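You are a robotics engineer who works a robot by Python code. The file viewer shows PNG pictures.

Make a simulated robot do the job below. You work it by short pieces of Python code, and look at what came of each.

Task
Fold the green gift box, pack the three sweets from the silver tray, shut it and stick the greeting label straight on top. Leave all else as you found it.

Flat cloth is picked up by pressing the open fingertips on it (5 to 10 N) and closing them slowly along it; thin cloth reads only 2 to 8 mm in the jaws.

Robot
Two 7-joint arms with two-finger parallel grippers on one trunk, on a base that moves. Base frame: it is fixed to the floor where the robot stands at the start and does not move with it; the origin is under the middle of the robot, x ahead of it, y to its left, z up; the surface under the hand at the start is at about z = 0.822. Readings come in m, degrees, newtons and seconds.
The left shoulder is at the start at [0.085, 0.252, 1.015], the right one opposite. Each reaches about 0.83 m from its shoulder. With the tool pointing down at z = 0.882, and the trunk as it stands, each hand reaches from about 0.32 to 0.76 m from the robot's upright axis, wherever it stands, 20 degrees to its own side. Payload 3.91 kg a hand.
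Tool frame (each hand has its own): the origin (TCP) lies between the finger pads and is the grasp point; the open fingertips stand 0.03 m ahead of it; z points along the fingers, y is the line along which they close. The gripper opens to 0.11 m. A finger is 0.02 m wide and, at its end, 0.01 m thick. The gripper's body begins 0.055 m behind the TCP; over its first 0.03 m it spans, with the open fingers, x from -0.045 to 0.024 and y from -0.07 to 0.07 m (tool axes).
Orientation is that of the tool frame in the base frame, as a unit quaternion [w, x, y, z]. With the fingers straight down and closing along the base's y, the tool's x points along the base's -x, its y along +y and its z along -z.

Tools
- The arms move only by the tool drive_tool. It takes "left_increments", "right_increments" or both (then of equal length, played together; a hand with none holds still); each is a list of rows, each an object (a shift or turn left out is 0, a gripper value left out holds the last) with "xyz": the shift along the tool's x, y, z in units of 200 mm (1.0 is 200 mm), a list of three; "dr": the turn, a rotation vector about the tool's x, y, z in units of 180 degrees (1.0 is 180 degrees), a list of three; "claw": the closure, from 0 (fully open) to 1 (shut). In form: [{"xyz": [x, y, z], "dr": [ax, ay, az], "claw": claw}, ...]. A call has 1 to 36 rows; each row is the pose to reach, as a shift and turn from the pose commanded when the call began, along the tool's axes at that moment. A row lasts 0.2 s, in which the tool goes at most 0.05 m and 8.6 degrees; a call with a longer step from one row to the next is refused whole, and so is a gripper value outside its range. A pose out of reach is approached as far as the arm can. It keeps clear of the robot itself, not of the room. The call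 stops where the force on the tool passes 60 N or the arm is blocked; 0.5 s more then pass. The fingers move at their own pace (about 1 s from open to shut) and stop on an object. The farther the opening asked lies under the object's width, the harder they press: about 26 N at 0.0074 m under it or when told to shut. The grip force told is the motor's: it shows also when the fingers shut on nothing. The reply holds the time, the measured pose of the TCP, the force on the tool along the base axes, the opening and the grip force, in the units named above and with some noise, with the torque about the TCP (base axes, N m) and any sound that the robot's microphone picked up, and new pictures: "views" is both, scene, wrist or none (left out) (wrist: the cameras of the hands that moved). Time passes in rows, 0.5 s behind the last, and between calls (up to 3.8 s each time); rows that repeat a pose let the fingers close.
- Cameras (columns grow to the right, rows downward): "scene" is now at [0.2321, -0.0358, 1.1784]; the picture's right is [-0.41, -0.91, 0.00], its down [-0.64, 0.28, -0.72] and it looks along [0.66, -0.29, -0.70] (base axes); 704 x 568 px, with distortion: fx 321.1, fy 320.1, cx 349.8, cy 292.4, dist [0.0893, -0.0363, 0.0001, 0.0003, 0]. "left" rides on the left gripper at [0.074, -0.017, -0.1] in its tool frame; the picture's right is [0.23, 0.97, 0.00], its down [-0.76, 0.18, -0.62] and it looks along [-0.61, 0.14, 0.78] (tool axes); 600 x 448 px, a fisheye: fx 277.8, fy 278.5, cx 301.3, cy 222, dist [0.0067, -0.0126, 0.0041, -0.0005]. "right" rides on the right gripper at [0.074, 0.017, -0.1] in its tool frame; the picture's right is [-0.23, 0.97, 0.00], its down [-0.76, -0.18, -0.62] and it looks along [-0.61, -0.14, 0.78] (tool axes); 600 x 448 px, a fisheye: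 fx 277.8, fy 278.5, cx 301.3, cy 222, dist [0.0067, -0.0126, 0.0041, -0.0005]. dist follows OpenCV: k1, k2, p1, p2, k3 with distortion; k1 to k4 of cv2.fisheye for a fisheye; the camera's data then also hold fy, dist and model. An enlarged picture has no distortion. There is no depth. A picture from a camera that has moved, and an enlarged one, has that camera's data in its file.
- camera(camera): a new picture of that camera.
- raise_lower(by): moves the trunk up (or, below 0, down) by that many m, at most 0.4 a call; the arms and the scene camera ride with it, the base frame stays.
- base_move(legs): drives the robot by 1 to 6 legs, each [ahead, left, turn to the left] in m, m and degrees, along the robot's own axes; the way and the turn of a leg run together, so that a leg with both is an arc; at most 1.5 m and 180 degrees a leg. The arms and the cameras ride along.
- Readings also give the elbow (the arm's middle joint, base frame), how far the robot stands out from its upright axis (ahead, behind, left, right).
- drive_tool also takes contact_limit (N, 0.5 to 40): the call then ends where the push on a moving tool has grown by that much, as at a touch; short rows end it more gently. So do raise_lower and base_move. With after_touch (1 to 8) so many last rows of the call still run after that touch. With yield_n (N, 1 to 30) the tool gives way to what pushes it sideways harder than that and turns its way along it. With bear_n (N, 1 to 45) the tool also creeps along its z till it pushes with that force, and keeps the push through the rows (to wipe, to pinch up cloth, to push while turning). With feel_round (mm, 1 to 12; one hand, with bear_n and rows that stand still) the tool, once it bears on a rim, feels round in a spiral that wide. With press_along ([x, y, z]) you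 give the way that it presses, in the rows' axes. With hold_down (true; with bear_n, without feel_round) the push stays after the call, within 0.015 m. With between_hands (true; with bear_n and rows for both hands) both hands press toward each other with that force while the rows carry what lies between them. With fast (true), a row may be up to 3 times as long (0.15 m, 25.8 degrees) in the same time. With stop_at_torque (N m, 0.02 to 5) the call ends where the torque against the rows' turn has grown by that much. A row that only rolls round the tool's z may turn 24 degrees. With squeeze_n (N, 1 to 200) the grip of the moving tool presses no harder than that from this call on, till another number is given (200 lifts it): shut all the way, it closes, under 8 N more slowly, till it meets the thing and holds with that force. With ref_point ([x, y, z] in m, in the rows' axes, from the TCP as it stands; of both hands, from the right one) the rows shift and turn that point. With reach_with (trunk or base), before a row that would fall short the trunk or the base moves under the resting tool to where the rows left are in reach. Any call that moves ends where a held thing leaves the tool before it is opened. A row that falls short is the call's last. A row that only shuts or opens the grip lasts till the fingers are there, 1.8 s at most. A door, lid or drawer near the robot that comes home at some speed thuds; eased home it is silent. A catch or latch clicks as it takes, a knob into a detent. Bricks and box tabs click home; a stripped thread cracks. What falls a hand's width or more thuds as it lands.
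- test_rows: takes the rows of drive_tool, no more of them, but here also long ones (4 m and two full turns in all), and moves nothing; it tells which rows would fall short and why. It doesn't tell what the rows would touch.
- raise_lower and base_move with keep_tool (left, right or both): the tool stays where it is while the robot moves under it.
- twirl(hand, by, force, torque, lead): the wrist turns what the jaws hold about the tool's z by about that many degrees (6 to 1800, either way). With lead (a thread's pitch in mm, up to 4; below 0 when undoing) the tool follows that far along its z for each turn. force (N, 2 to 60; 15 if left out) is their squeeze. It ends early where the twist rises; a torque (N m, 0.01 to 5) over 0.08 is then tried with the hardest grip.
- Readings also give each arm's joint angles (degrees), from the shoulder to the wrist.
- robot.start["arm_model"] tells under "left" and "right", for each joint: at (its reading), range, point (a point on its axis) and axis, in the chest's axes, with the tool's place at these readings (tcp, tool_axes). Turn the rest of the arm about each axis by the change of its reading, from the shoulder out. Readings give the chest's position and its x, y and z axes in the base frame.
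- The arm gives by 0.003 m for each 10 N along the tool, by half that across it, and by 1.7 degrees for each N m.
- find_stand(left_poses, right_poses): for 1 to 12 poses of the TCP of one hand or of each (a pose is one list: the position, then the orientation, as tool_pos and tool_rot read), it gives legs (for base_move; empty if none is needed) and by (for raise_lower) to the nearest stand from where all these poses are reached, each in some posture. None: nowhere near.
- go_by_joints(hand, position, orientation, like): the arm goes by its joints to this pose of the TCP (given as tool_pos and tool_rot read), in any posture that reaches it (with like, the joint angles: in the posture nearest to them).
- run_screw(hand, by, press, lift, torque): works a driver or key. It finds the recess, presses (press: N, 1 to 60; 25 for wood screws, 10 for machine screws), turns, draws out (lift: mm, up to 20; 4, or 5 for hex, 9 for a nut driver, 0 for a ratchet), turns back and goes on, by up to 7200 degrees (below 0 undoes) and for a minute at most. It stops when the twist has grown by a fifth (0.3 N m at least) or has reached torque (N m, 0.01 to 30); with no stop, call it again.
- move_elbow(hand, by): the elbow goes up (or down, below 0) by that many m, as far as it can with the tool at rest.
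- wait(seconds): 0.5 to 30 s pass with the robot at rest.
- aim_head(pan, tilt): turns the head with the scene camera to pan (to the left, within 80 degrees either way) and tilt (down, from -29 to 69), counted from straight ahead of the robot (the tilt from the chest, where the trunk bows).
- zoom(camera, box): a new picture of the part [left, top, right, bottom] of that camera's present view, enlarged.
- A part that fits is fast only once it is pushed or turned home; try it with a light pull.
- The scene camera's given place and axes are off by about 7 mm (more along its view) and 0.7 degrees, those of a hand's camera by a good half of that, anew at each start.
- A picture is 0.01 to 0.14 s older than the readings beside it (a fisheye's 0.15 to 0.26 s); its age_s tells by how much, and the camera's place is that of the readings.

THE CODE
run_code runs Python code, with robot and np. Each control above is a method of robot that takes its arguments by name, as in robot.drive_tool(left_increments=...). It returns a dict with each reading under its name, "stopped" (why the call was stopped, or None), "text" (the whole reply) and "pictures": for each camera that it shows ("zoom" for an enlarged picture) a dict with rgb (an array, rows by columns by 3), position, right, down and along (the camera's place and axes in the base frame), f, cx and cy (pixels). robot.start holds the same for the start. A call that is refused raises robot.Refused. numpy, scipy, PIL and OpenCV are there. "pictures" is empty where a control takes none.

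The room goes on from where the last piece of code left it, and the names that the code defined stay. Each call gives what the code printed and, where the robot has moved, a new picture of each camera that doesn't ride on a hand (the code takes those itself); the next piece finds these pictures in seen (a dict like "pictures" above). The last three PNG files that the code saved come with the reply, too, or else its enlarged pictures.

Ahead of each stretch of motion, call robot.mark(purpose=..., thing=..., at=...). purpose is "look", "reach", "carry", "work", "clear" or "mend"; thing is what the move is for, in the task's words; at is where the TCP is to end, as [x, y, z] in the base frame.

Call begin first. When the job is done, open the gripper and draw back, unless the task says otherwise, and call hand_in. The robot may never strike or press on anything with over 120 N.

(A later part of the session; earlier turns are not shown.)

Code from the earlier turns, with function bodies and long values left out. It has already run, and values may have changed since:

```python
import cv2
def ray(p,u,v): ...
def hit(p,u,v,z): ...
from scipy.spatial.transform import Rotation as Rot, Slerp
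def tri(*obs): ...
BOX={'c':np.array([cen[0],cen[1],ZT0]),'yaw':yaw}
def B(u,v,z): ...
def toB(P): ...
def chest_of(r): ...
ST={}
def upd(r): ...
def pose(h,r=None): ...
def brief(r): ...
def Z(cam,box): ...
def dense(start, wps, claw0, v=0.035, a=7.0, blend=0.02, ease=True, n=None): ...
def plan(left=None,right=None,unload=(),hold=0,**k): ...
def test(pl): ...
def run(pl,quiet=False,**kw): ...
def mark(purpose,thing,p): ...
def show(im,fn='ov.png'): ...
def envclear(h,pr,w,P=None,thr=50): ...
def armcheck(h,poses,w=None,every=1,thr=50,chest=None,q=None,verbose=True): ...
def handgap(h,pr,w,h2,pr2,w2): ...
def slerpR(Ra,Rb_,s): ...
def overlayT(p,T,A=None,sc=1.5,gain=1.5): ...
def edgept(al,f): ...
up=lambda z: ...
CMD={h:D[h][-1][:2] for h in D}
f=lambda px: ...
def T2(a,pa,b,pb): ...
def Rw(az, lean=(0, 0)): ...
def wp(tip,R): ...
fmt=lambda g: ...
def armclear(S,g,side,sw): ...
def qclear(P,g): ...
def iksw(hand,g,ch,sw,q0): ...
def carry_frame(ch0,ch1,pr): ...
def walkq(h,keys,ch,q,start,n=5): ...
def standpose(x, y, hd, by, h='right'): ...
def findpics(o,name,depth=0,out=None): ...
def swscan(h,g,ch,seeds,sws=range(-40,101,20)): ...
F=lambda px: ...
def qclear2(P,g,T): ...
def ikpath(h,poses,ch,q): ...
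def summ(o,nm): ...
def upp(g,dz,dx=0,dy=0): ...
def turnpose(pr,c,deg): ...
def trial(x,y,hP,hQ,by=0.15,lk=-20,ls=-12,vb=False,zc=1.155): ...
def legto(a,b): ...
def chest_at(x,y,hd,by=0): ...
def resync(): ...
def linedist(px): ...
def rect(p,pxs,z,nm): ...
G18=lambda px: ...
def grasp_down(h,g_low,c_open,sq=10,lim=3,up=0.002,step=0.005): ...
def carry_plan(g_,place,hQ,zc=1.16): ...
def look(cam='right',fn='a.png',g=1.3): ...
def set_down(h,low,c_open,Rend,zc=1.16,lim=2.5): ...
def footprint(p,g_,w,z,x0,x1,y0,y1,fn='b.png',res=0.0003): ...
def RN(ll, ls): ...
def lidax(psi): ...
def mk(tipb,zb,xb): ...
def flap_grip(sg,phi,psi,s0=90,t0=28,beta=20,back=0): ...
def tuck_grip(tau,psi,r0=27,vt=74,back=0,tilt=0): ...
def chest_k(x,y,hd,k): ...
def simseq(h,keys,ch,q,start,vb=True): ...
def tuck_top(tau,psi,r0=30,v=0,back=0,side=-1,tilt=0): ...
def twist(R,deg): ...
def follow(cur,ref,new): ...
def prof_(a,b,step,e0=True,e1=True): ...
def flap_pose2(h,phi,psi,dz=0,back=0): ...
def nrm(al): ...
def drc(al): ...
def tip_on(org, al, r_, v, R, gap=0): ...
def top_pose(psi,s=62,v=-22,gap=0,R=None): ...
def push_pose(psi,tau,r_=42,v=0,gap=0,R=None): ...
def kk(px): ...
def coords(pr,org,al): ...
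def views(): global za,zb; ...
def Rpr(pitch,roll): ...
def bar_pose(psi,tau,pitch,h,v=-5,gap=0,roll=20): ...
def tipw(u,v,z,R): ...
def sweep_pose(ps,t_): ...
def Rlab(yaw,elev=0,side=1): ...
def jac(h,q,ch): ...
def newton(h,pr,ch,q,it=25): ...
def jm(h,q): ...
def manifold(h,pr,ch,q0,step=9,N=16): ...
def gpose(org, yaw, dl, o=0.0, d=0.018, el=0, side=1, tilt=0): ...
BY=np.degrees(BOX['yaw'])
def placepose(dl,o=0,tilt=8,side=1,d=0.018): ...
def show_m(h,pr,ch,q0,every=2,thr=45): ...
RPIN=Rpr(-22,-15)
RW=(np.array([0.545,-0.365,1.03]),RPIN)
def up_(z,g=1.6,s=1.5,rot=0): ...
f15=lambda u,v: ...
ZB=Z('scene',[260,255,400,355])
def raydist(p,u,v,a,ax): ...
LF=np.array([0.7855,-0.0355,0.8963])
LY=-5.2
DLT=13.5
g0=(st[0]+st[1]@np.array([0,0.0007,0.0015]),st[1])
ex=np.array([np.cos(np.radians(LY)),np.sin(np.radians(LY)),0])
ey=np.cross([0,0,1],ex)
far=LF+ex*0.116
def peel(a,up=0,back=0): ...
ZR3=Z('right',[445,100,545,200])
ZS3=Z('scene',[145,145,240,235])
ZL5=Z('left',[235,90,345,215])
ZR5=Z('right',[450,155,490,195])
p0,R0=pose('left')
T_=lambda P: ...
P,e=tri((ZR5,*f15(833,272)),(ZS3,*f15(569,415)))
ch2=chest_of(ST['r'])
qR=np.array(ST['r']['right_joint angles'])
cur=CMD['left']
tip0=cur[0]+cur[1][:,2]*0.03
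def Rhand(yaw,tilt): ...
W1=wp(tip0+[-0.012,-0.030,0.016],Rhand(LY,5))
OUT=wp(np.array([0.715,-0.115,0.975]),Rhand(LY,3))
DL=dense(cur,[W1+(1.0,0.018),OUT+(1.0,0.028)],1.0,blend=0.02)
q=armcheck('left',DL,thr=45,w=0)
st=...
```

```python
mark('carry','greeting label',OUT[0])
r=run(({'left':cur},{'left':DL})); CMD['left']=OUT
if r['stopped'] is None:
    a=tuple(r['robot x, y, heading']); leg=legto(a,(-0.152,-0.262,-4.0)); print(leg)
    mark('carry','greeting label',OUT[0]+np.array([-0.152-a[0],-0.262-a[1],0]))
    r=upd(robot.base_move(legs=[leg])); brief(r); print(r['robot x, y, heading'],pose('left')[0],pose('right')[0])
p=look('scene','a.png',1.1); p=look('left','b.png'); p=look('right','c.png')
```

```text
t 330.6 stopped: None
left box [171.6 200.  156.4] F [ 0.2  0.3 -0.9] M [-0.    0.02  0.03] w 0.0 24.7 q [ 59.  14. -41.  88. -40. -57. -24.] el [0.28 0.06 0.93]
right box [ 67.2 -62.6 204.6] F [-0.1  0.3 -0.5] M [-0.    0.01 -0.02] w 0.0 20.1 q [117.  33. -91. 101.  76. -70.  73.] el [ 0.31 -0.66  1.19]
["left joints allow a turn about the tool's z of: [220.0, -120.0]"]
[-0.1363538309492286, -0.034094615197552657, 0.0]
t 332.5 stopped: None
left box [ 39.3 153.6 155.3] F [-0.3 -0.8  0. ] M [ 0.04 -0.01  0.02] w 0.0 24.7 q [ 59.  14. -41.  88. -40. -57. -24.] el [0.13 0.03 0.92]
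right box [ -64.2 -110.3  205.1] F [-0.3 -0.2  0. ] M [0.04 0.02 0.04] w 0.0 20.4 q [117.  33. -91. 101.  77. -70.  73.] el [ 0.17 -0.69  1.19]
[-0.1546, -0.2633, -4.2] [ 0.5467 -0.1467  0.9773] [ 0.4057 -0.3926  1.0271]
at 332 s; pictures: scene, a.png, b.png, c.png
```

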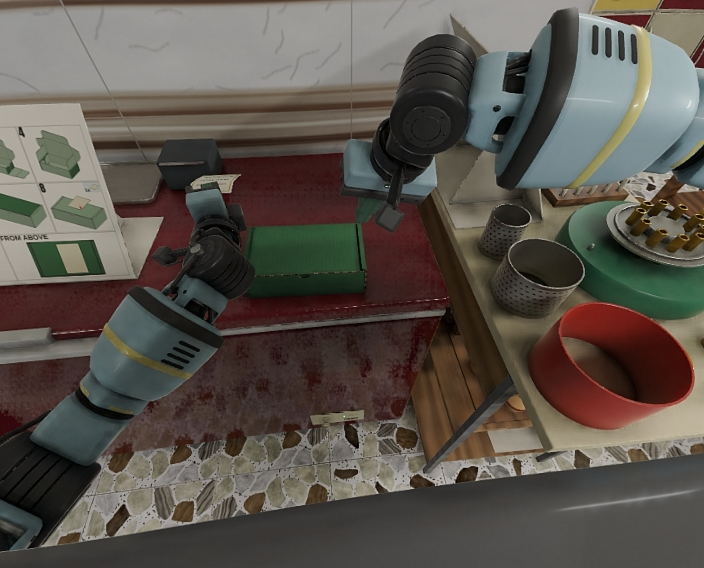

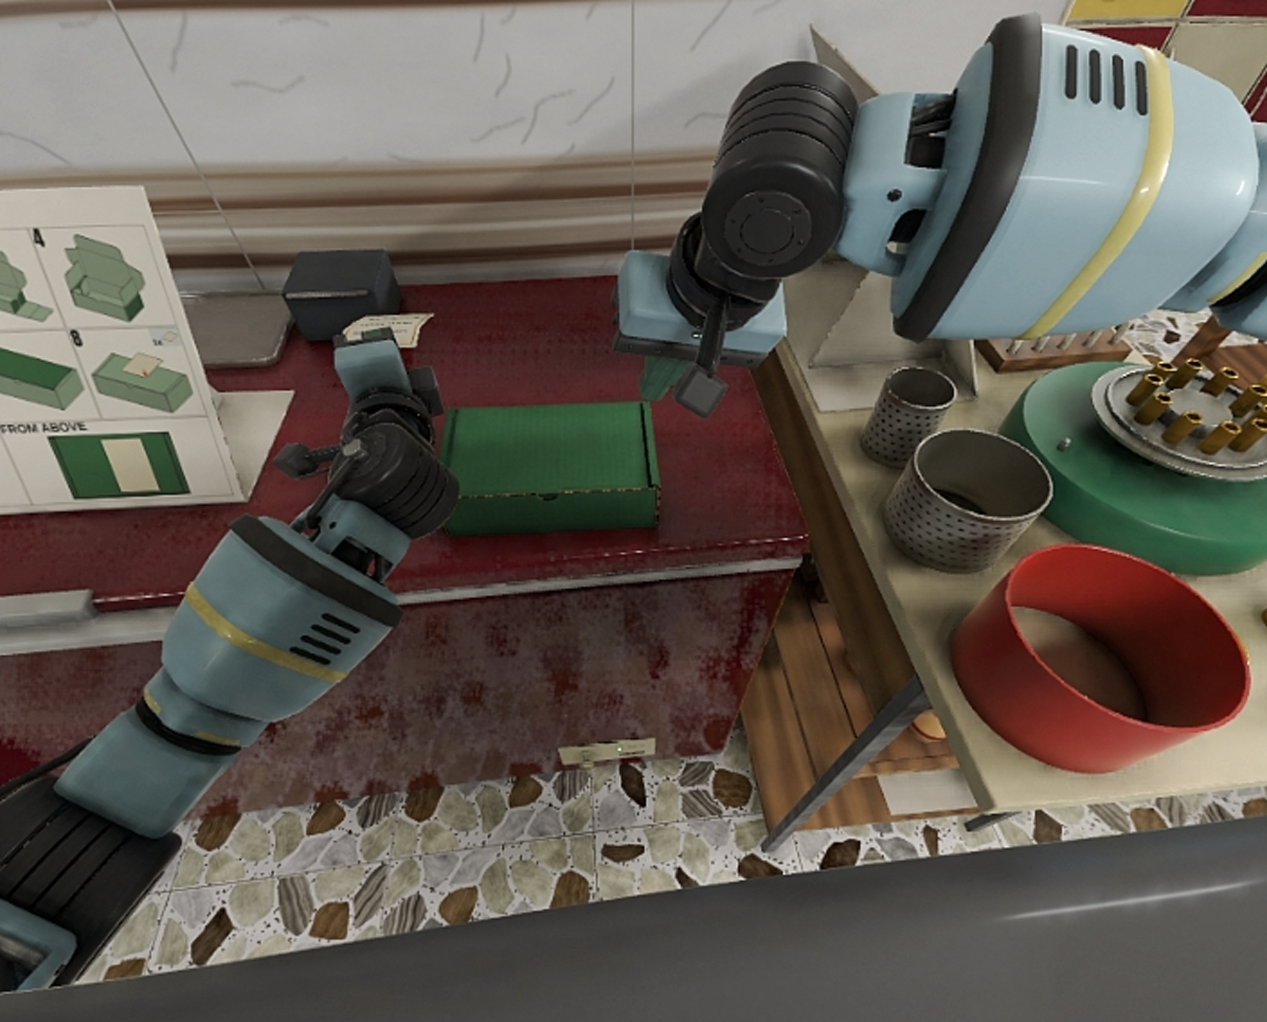

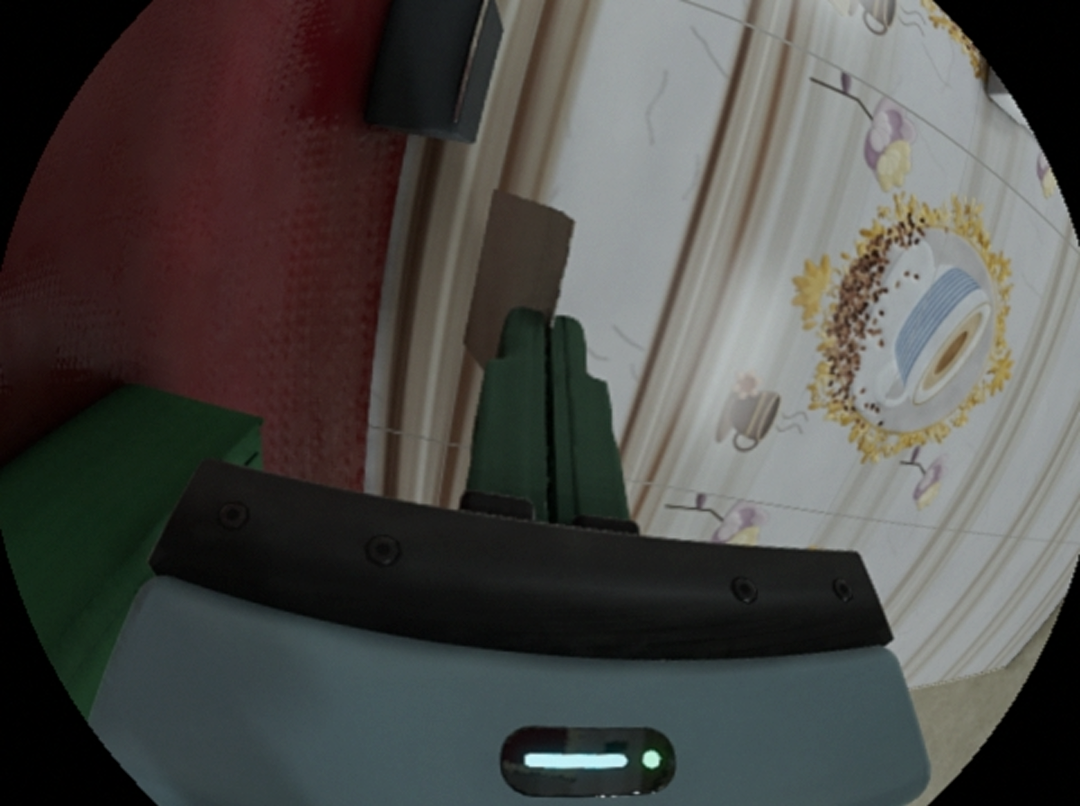

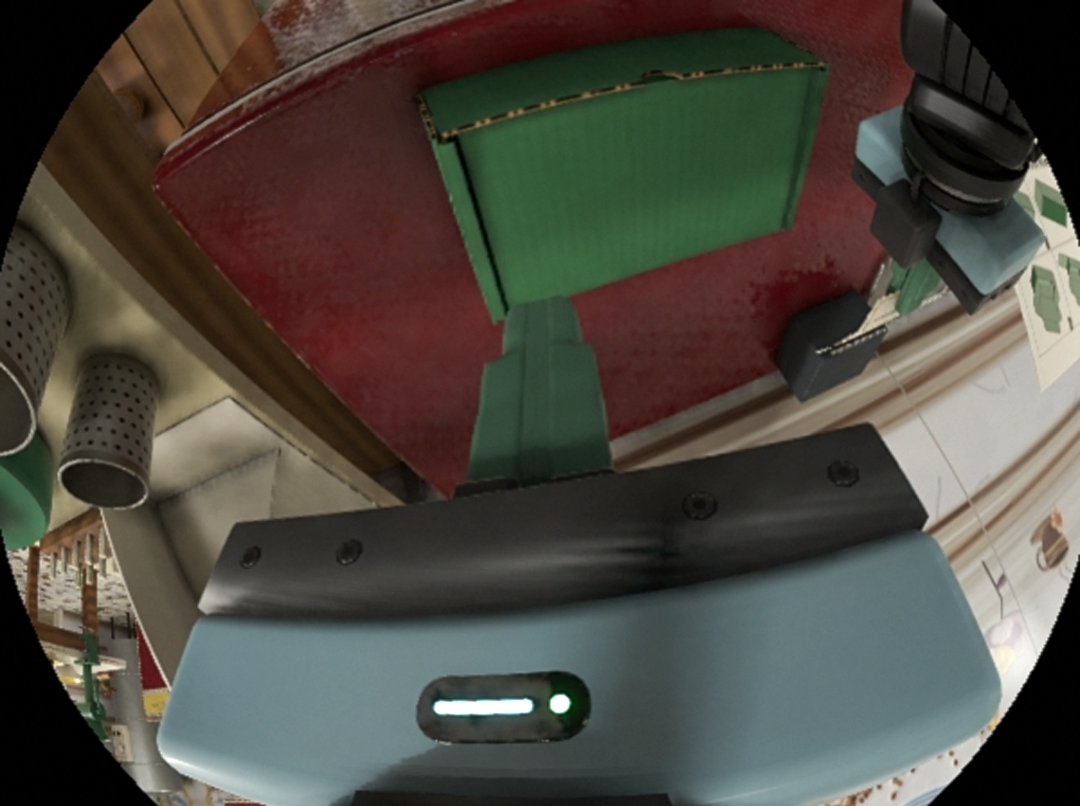

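```python
ZRB=Z('right',[220,0,475,200]); show(up_(ZRB,1.6,1.8),'a.png')
ZSB=Z('scene',[235,212,375,305]); show(up_(ZSB,1.8),'b.png')
ZC=Z('scene',[10,225,125,290]); show(up_(ZC,1.2),'c.png')
```

```text
at 332 s; pictures: a.png, b.png, c.png
```

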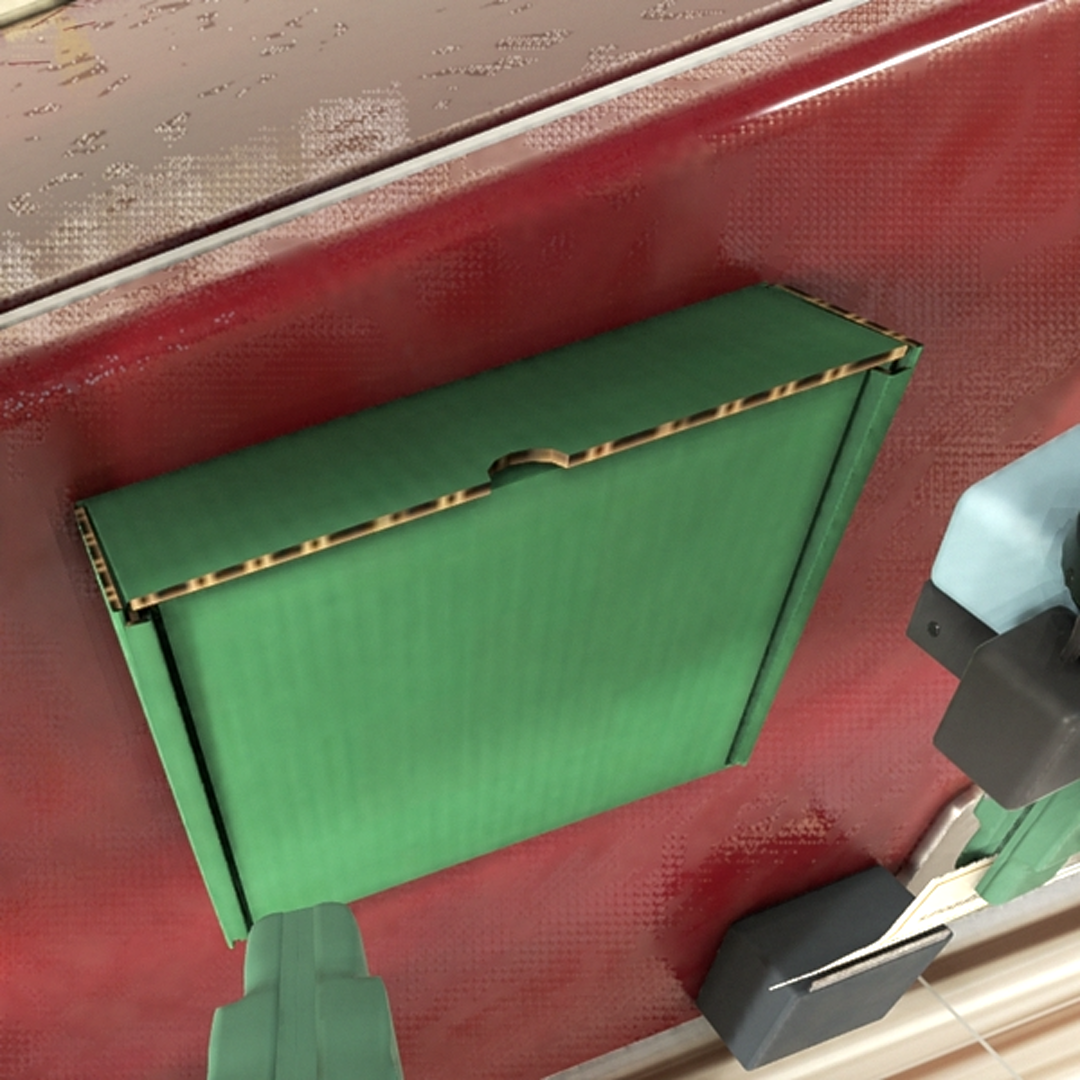

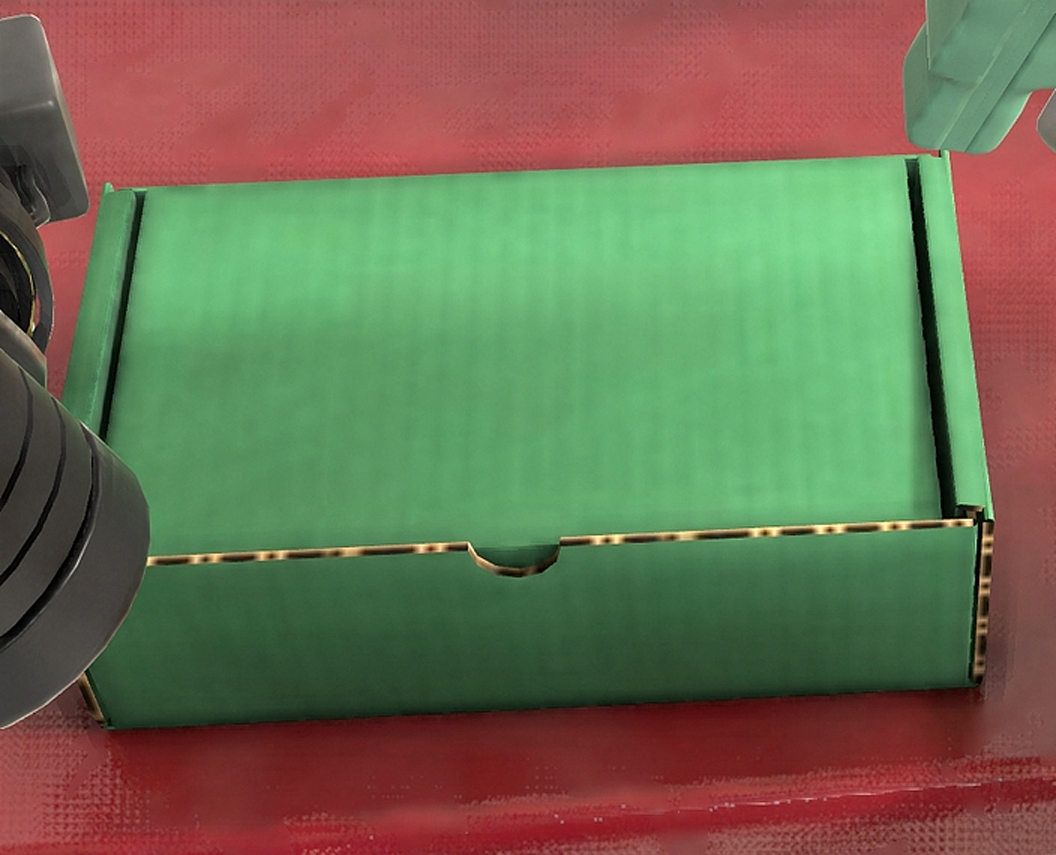

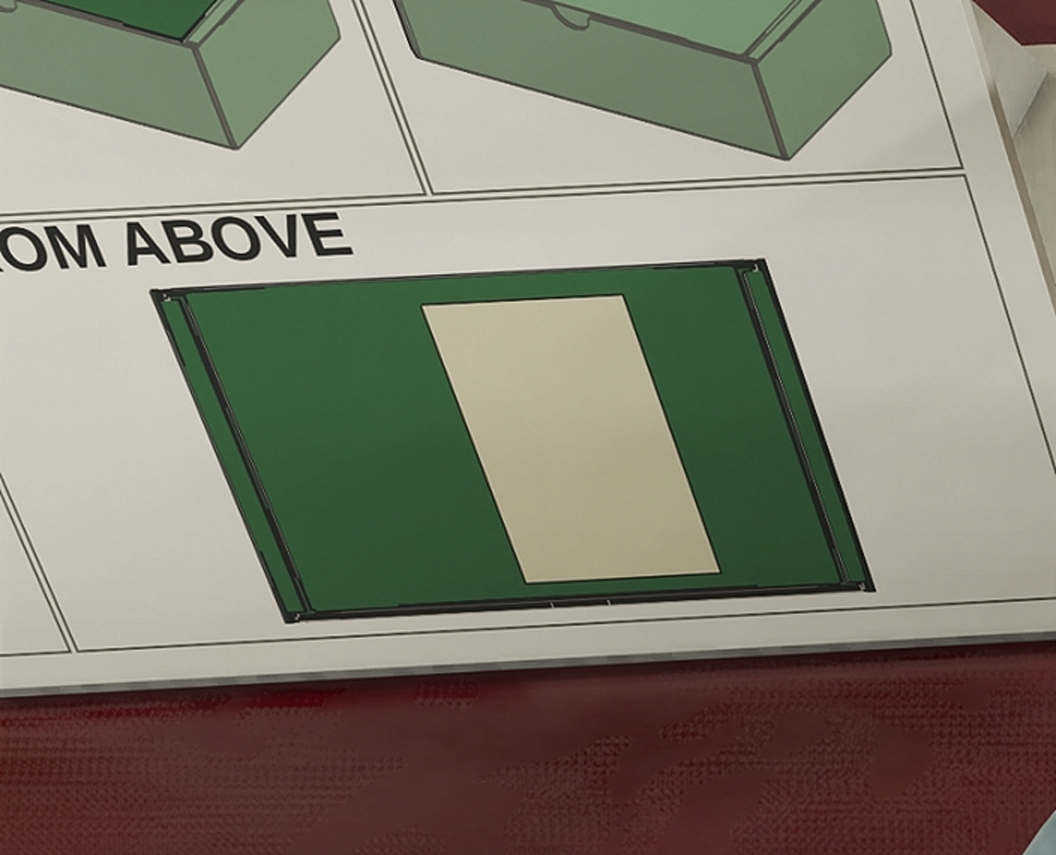

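```python
f18=lambda u,v:((u+0.5)/1.8-0.5,(v+0.5)/1.8-0.5)
bx={'FRo':((113,610),(994,520)),'FRw':((132,605),(974,521)),'notchR':((490,489),(561,541)),'notchL':((569,463),(468,546)),'BRo':((231,947),(946,150)),'BLo':((747,765),(106,183)),'BLlid':((729,764),(146,188)),'FRbot':((75,507),(983,681)),'FLbot':((765,284),(108,730))}
BXP={}
for k,(a,b) in bx.items():
    P,e=tri((ZRB,*f18(*a)),(ZSB,*f15(*b))); BXP[k]=P; print(k,toB(P).round(1),e)
print('right cam at z=.889:'); 
for k,a in {'FRo':(113,610),'FLo':(922,345),'BLo':(747,765),'BRo':(231,947),'FRw':(132,605),'FLw':(906,351)}.items(): print(k,toB(hit(ZRB,*f18(*a),0.889)).round(1))
print('earlier scene:')
for k,a in {'FRo':(966,556),'FLo':(63,600),'BLo':(111,193),'BRo':(904,158),'FRw':(945,556),'FLw':(83,600)}.items(): print(k,toB(hit(ZB,*f15(*a),0.889)).round(1))
Hh=cv2.getPerspectiveTransform(np.float32([(150,290),(765,259),(875,591),(285,623)]),np.float32([(70.5,115),(70.5,-115),(-70.5,-115),(-70.5,115)]))
print(cv2.perspectiveTransform(np.float32([[(421,305),(624,294),(720,573),(526,583)]]),Hh).round(1))
ZL6=Z('left',[235,90,345,215]); ZR6=Z('right',[445,140,525,210]); ZS6=Z('scene',[180,160,250,210])
show(up_(ZL6,2),'a.png'); show(up_(ZR6,1.3),'b.png'); show(up_(ZS6,1.2),'c.png')
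```

```text
FRo [ -72.1 -115.2   70.3] [0.0004, 0.0004]
FRw [ -71.7 -110.4   69.9] [0.0005, 0.0005]
notchR [-70.9 -12.   67.1] [0.0, 0.0]
notchL [-71.4  10.2  67.3] [0.0001, 0.0001]
BRo [  52.1 -112.6   78.5] [0.0005, 0.0005]
BLo [ 60.6 113.7  70. ] [0.0003, 0.0003]
BLlid [ 54.3 101.5  72.5] [0.0008, 0.0008]
FRbot [ -70.  -114.7    5.1] [0.0009, 0.0009]
FLbot [-72.8 111.3   3.1] [0.0006, 0.0006]
right cam at z=.889:
FRo [ -70.2 -114.8   67. ]
FLo [-72.8 113.9  67. ]
BLo [ 63.6 116.8  67. ]
BRo [  64.7 -112.2   67. ]
FRw [ -70.  -109.8   67. ]
FLw [-72.6 109.2  67. ]
earlier scene:
FRo [ -70.  -116.2   67. ]
FLo [-72.5 114.2  67. ]
BLo [ 64.4 115.3  67. ]
BRo [  67.1 -114.2   67. ]
FRw [ -69.7 -110.8   67. ]
FLw [-72.7 109.1  67. ]
[[[ 59.   18. ]
  [ 59.3 -58.4]
  [-59.1 -57.8]
  [-58.9  17.6]]]
at 332 s; pictures: a.png, b.png, c.png
```

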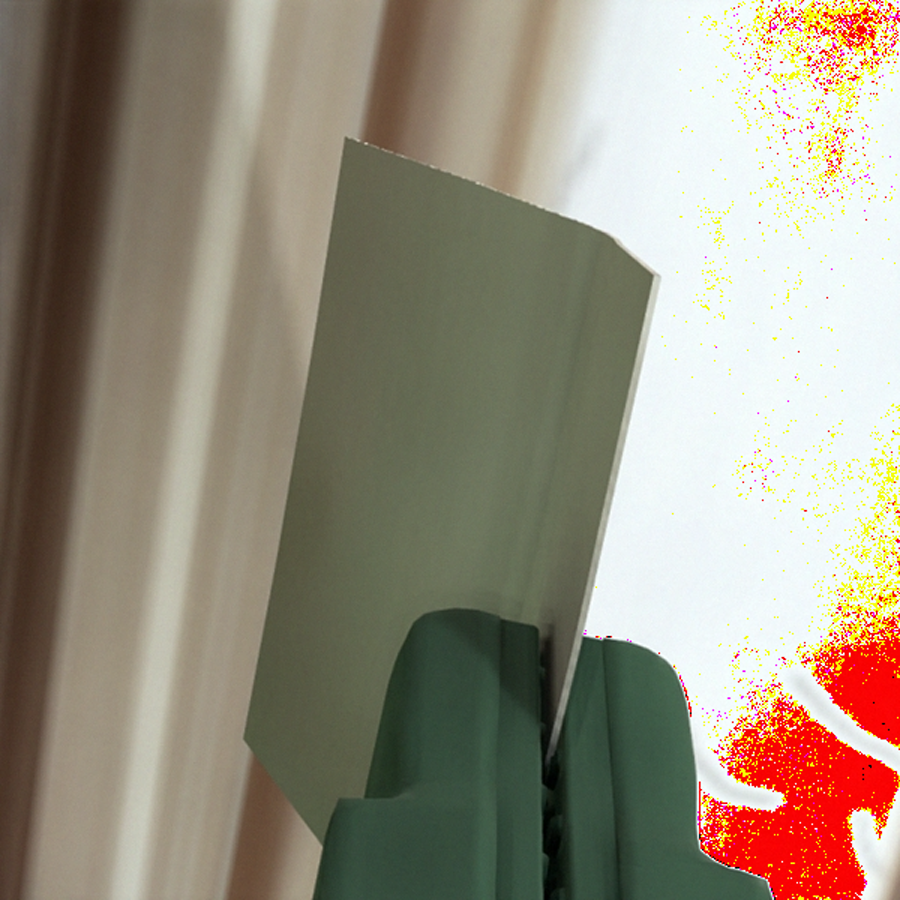

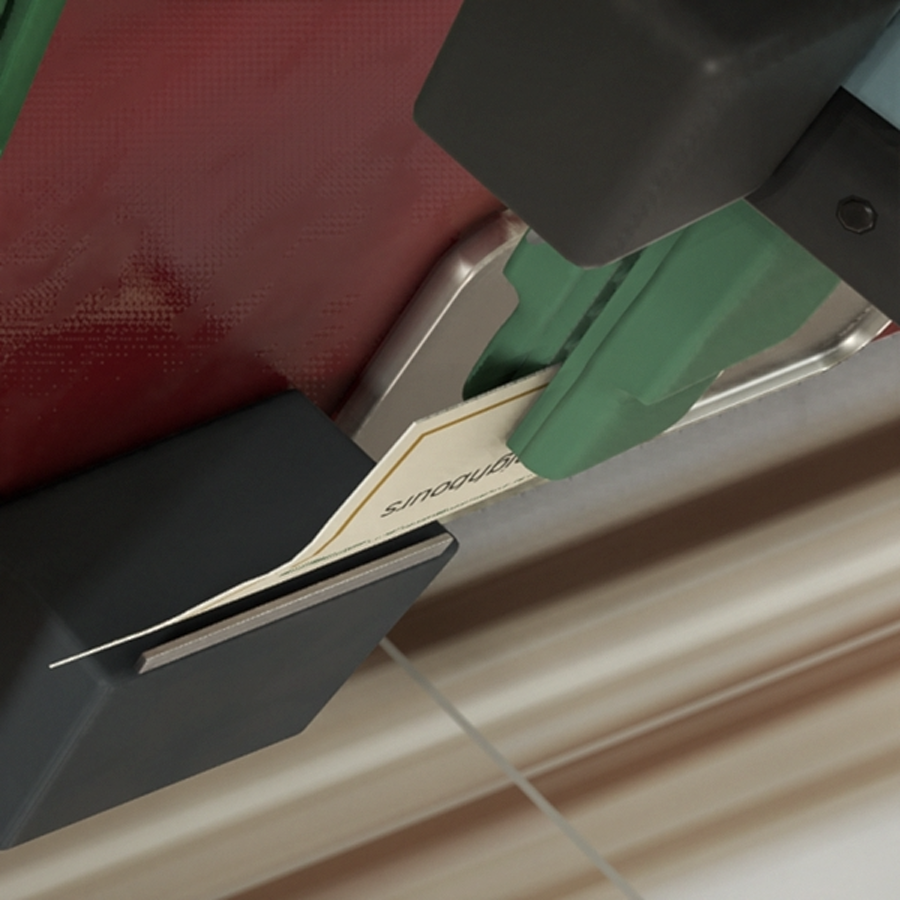

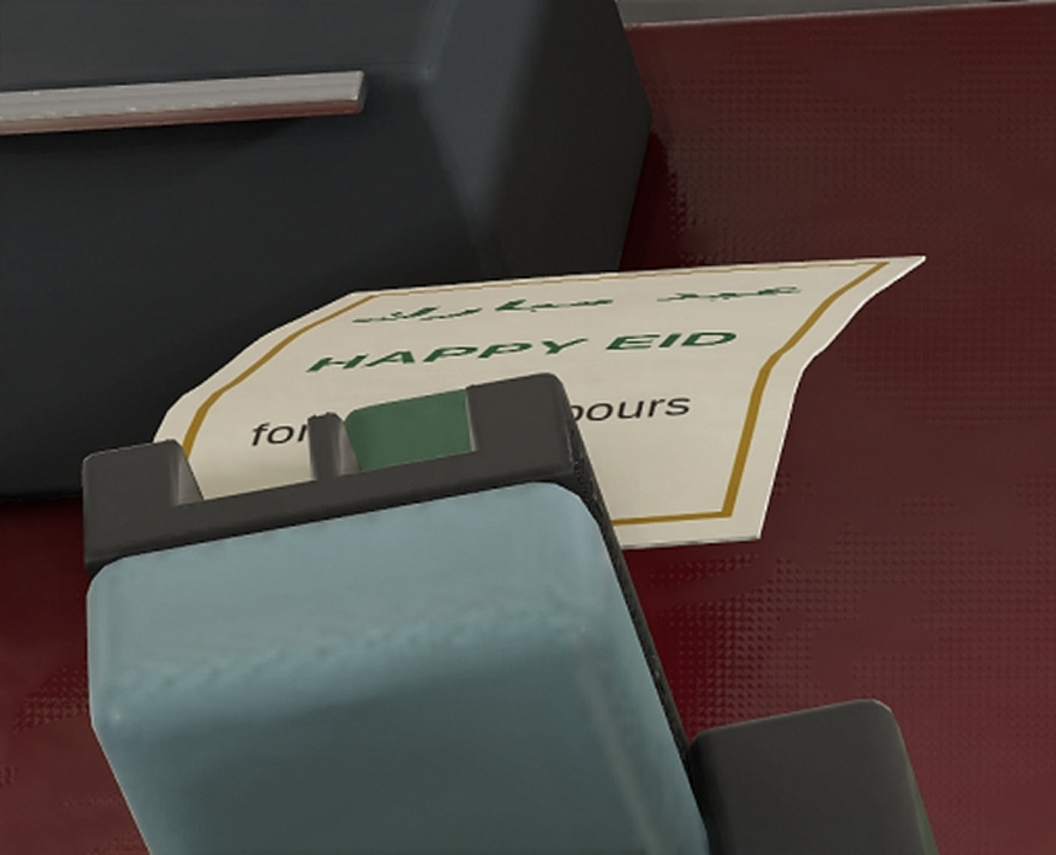

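```python
BOX['c']=B(-3,0.3,0); BOX['yaw']+=np.radians(0.7); BY=np.degrees(BOX['yaw']); print(BOX,BY)
def up_(z,g=1.6,s=1.5,rot=0): return cv2.resize(np.rot90(np.clip(z['rgb'].astype(float)*g,0,255).astype(np.uint8),rot).copy(),None,fx=s,fy=s,interpolation=cv2.INTER_CUBIC)
p0,R0=pose('left'); T_=lambda P:((P-p0)@R0*1000).round(1)
LT={}
P,e=tri((ZS6,*f15(925,257)),(ZR6,*f15(50,666)),(ZL6,*f15(244,739))); LT['BR']=T_(P); print('BR',toB(P).round(1),e,T_(P))
P,e=tri((ZS6,*f15(925,257)),(ZL6,*f15(244,739))); print('BR(s,l)',e,T_(P))
P,e=tri((ZR6,*f15(50,666)),(ZL6,*f15(244,739))); print('BR(r,l)',e,T_(P))
P,e=tri((ZS6,*f15(353,293)),(ZL6,*f15(345,137))); LT['BL']=T_(P); print('BL',toB(P).round(1),e,T_(P))
P,e=tri((ZS6,*f15(761,538)),(ZR6,*f15(414,422))); LT['FR']=T_(P); print('FR',toB(P).round(1),e,T_(P))
o,d=ray(ZL6,*f15(660,275)); t=((p0+R0[:,1]*0.0012)-o)@R0[:,1]/(d@R0[:,1]); print('FL by plane',T_(o+d*t))
d=LT['BR']-LT['FR']; print('right edge angle in tool',np.degrees(np.arctan2(-d[0],d[2])),np.hypot(d[0],d[2]))
d=LT['BL']-LT['BR']; print('far edge angle',np.degrees(np.arctan2(d[2],d[0])),np.linalg.norm(d))
print((R0.T@Rhand(LY,3)).round(4))
```

```text
{'c': array([ 0.4824, -0.2921,  0.822 ]), 'yaw': np.float64(-0.1348797273859068)} -7.728039121087568
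BR [161.5 125.2 124.3] [0.0007, 0.0004, 0.0006] [-58.2 -24.  107.5]
BR(s,l) [0.0005, 0.0005] [-58.6 -24.2 108.3]
BR(r,l) [0.0003, 0.0003] [-58.  -24.2 106.9]
BL [160.6 201.2 123.2] [0.0004, 0.0004] [ 15.3 -24.5 126.9]
FR [ 54.5 121.1 155.7] [0.0002, 0.0002] [-33.2   0.8   1.5]
FL by plane [38.4  1.2 26.2]
right edge angle in tool 13.27064387640368 108.90821823902914
far edge angle 14.785762599489127 76.01881346087954
[[ 1.     -0.0035  0.0088]
 [ 0.0035  1.      0.0019]
 [-0.0088 -0.0019  1.    ]]
at 332 s; pictures: none, as the robot has not moved
```

```python
DLT=13.7
def Rhand(yaw,tilt): return Rot.from_euler('z',yaw,degrees=True).as_matrix()@Rot.from_euler('y',tilt,degrees=True).as_matrix()@Rlab(DLT,0.0)
FARt=(LT['BR']+LT['BL'])/2/1000; a_=np.radians(DLT); FRONTt=(LT['FR']+38.2*np.array([np.cos(a_),0,np.sin(a_)]))/1000; print(FARt,FRONTt)
def by_far(u,v,z,R): return (B(u,v,z)-R@FARt,R)
def by_front(u,v,z,R): return (B(u,v,z)-R@FRONTt,R)
RH_=Rhand(BY,2.5)
HOV=by_far(58,-20,68+12,RH_); print(toB(HOV[0]),toB(HOV[0]+RH_@FRONTt))
RP2=Rpr(-20,0); CL2=1-0.036/0.11
RHOV=tipw(38,-20,135,RP2)
sl,sr=pose('left'),pose('right')
Lw=[(B(-28,75,146),slerpR(sl[1],RH_,0.5),1.0,0.033),(HOV[0]+[0,0,0.012],RH_,1.0,0.028),HOV+(1.0,0.012)]
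Rw_=[(B(0,-85,200),slerpR(sr[1],RP2,0.5),0.85),RHOV+(CL2,)]
pl=plan(left=Lw,right=Rw_,blend=0.03); DL,DR=pl[1]['left'],pl[1]['right']
ch3=chest_of(ST['r']); oL=ikpath('left',DL,ch3,np.array(ST['r']['left_joint angles'])); oR=ikpath('right',DR,ch3,np.array(ST['r']['right_joint angles']))
for (q,e,P,pr),(q2,e2,P2,pr2) in zip(oL,oR):
    print(toB(pr[0]).round(0),q.round(0),envclear('left',pr,0,P,40),'far',toB(pr[0]+pr[1]@FARt).round(0),handgap('left',pr,0,'right',pr2,36),toB(pr2[0]).round(0),q2.round(0),P2[3].round(2),'%.3f'%e2)
test(pl)
PP=by_front(-57,-20,68+15,RH_); PIN=tipw(42,-20,71,RP2)
print(handgap('left',PP,8,'right',PIN,36),handgap('right',PIN,36,'left',PP,8)); armcheck('right',[PIN+(CL2,)],q=oR[-1][0],thr=80)
```

```text
[-0.0215 -0.0243  0.1172] [0.0039 0.0008 0.0105]
[-59.7748 -26.9177 109.4153] [-50.4284 -20.6179 109.808 ]
[ 34. 141. 154.] [ 58.  13. -42.  90. -41. -58. -24.] {'box:body': 38} far [151. 152. 123.] ('cable', 143, 212) [ -55. -107.  204.] [117.  31. -91.  98.  77. -70.  72.] [ 0.17 -0.69  1.19] 0.000
[ 13. 119. 151.] [ 56.  12. -44.  94. -43. -61. -24.] {'box:body': 35} far [130. 128. 120.] ('cable', 120, 195) [ -39. -100.  203.] [117.  28. -91.  93.  77. -71.  70.] [ 0.18 -0.67  1.19] 0.000
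[ -8.  96. 148.] [ 54.  11. -45.  96. -46. -64. -24.] {'box:body': 32} far [109. 105. 118.] ('cable', 102, 184) [-25. -93. 201.] [117.  25. -92.  88.  78. -72.  68.] [ 0.19 -0.65  1.2 ] 0.000
[-24.  73. 145.] [ 53.   9. -47.  98. -48. -66. -24.] {'box:body': 29} far [ 93.  81. 114.] ('cable', 87, 177) [-12. -84. 197.] [117.  21. -92.  83.  78. -73.  66.] [ 0.2  -0.63  1.2 ] 0.000
[-36.  49. 140.] [ 52.   6. -49.  97. -51. -68. -24.] {'box:body': 30} far [ 82.  57. 109.] ('body', 68, 174) [ -1. -74. 193.] [117.  18. -93.  78.  78. -74.  65.] [ 0.2  -0.61  1.19] 0.000
[-44.  24. 134.] [ 51.   3. -51.  95. -54. -69. -23.] {'box:body': 32} far [ 74.  32. 104.] ('body', 54, 174) [  8. -63. 187.] [117.  14. -94.  73.  78. -74.  64.] [ 0.21 -0.59  1.19] 0.000
[-51.   0. 128.] [ 51.   1. -53.  93. -56. -70. -21.] {'box:body': 36} far [66.  8. 98.] ('f+', 42, 178) [ 15. -50. 180.] [116.  10. -94.  67.  78. -75.  63.] [ 0.21 -0.57  1.19] 0.000
[-57. -18. 120.] [ 51.  -1. -55.  91. -58. -71. -20.] {'box:F-': 38} far [ 61. -11.  91.] ('f+', 48, 187) [ 21. -36. 172.] [116.   6. -95.  62.  78. -75.  61.] [ 0.22 -0.55  1.19] 0.000
[-60. -27. 113.] [ 50.  -2. -56.  89. -60. -71. -18.] {'box:F-': 31} far [ 58. -20.  84.] ('body', 55, 196) [ 26. -25. 166.] [115.   3. -95.  57.  78. -76.  60.] [ 0.22 -0.53  1.18] 0.000
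[-60. -27. 109.] [ 50.  -2. -56.  89. -60. -71. -18.] {'box:F-': 27} far [ 58. -20.  80.] ('body', 57, 200) [ 28. -20. 163.] [115.   1. -96.  54.  78. -76.  59.] [ 0.22 -0.52  1.18] 0.000
10 rows: every row is in reach
('body', 34, 181) ('cam', 34, 181)
0 [109.  -1. -98.  50.  75. -70.  59.] err 0.000 0.0 el [ 0.22 -0.51  1.15] {'box:f-': 0, 'counter:f-': 68}
at 332 s; pictures: scene
```

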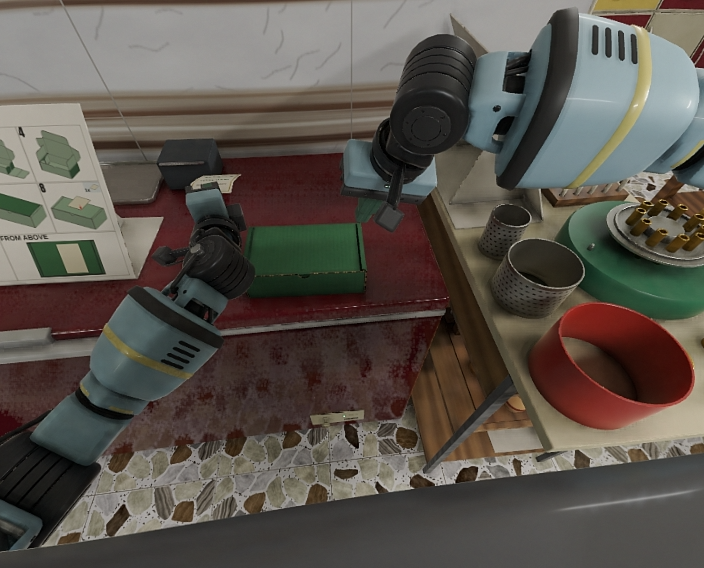

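```python
HOV=by_far(58,-20,68+16,RH_); RHOV=tipw(38,-20,140,RP2)
Lw=[(B(-28,75,148),slerpR(sl[1],RH_,0.5),1.0,0.03),(HOV[0]+[0,0.004,0.012],RH_,1.0,0.025),HOV+(1.0,0.010)]
Rw_=[(B(0,-85,200),slerpR(sr[1],RP2,0.5),0.85),RHOV+(CL2,)]
pl=plan(left=Lw,right=Rw_,blend=0.03)
mark('carry','greeting label',HOV[0])
r=run(pl); CMD['left']=HOV; CMD['right']=RHOV
p=look('scene','a.png',1.1); p=look('left','b.png'); p=look('right','c.png')
```

```text
t 335.5 stopped: None
left box [-61.8 -26.9 115. ] F [-0.3 -0.7  0.6] M [ 0.01  0.   -0.01] w 0.0 25.2 q [ 50.  -3. -55.  89. -60. -70. -19.] el [ 0.08 -0.07  0.89]
right box [ 26.3 -18.3 169.5] F [-0.2  0.6  0.8] M [ 0.02 -0.02  0.  ] w 0.0366 0.1 q [115.   1. -95.  54.  78. -76.  59.] el [ 0.21 -0.52  1.18]
["left joints allow a turn about the tool's z of: [220.0, -100.0]", "right joints allow a turn about the tool's z of: [110.0, -230.0]"]
at 336 s; pictures: scene, a.png, b.png, c.png
```

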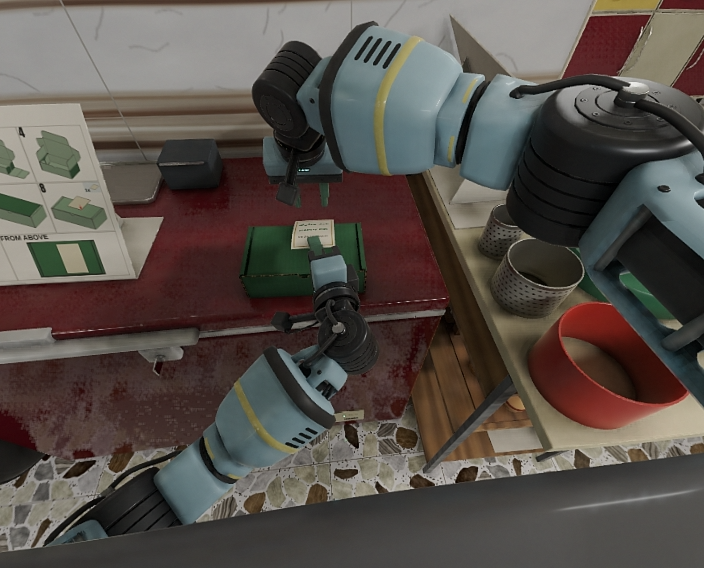

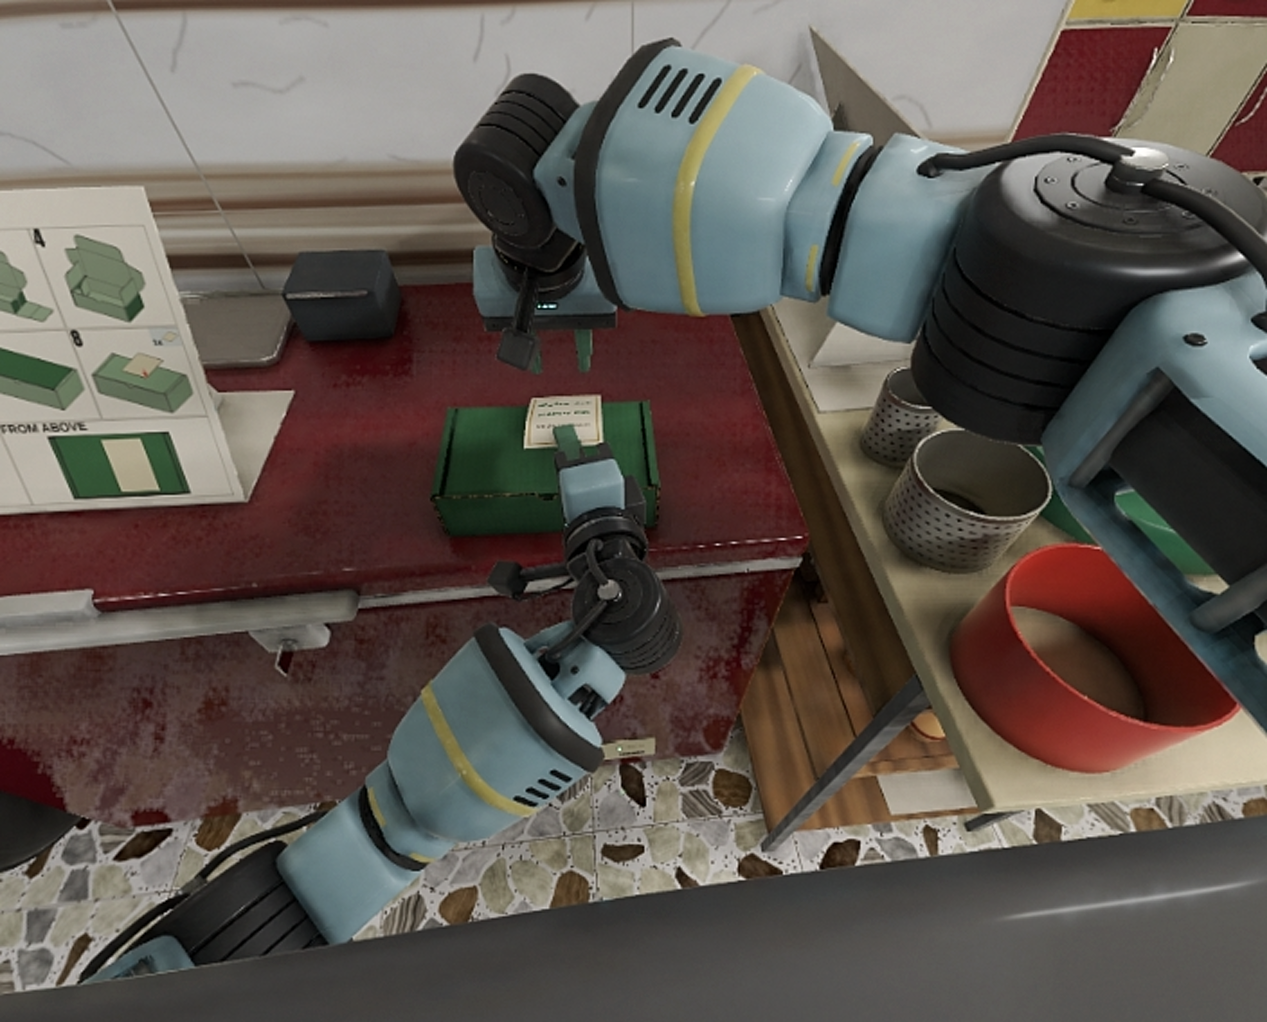

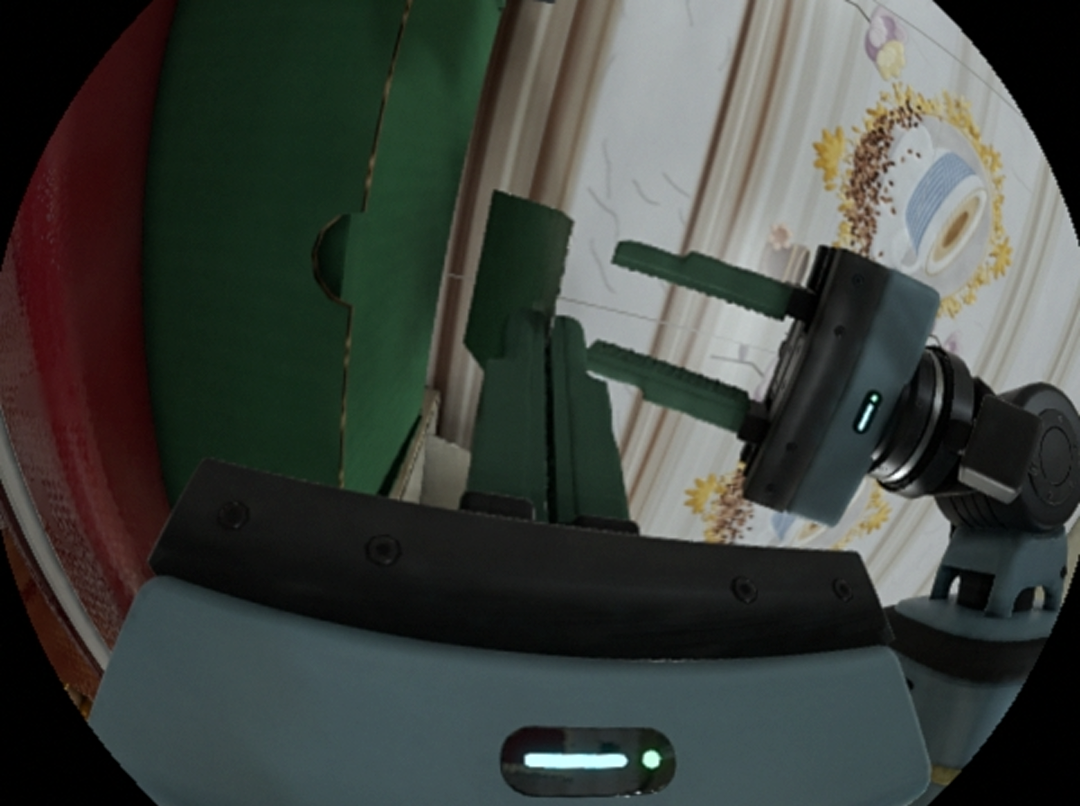

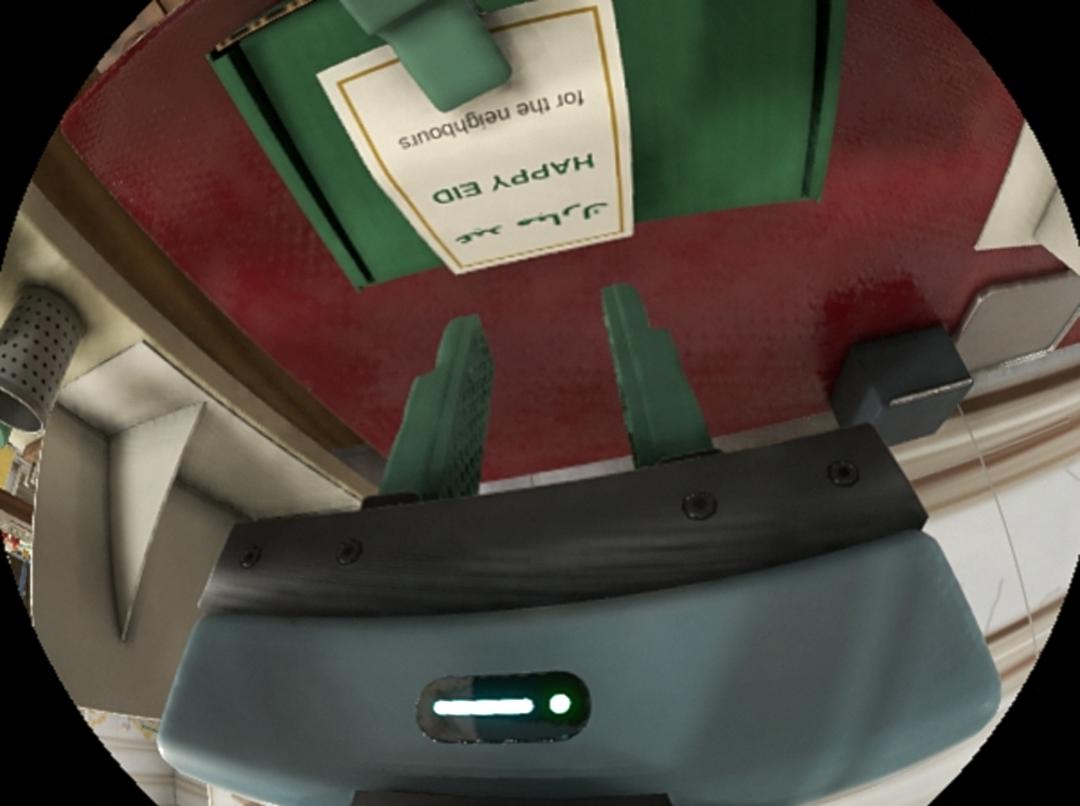

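```python
ZR7=Z('right',[105,0,475,175]); show(up_(ZR7,1.3,2.2),'a.png')
ZS7=Z('scene',[235,205,375,305]); show(up_(ZS7,1.4,1.8),'b.png')
ZL7=Z('left',[180,0,345,270]); show(up_(ZL7,2.6,2.0),'c.png')
print(ZR7['rgb'].shape,ZS7['rgb'].shape,ZL7['rgb'].shape)
```

```text
(600, 600, 3) (570, 704, 3) (600, 600, 3)
at 336 s; pictures: a.png, b.png, c.png
```

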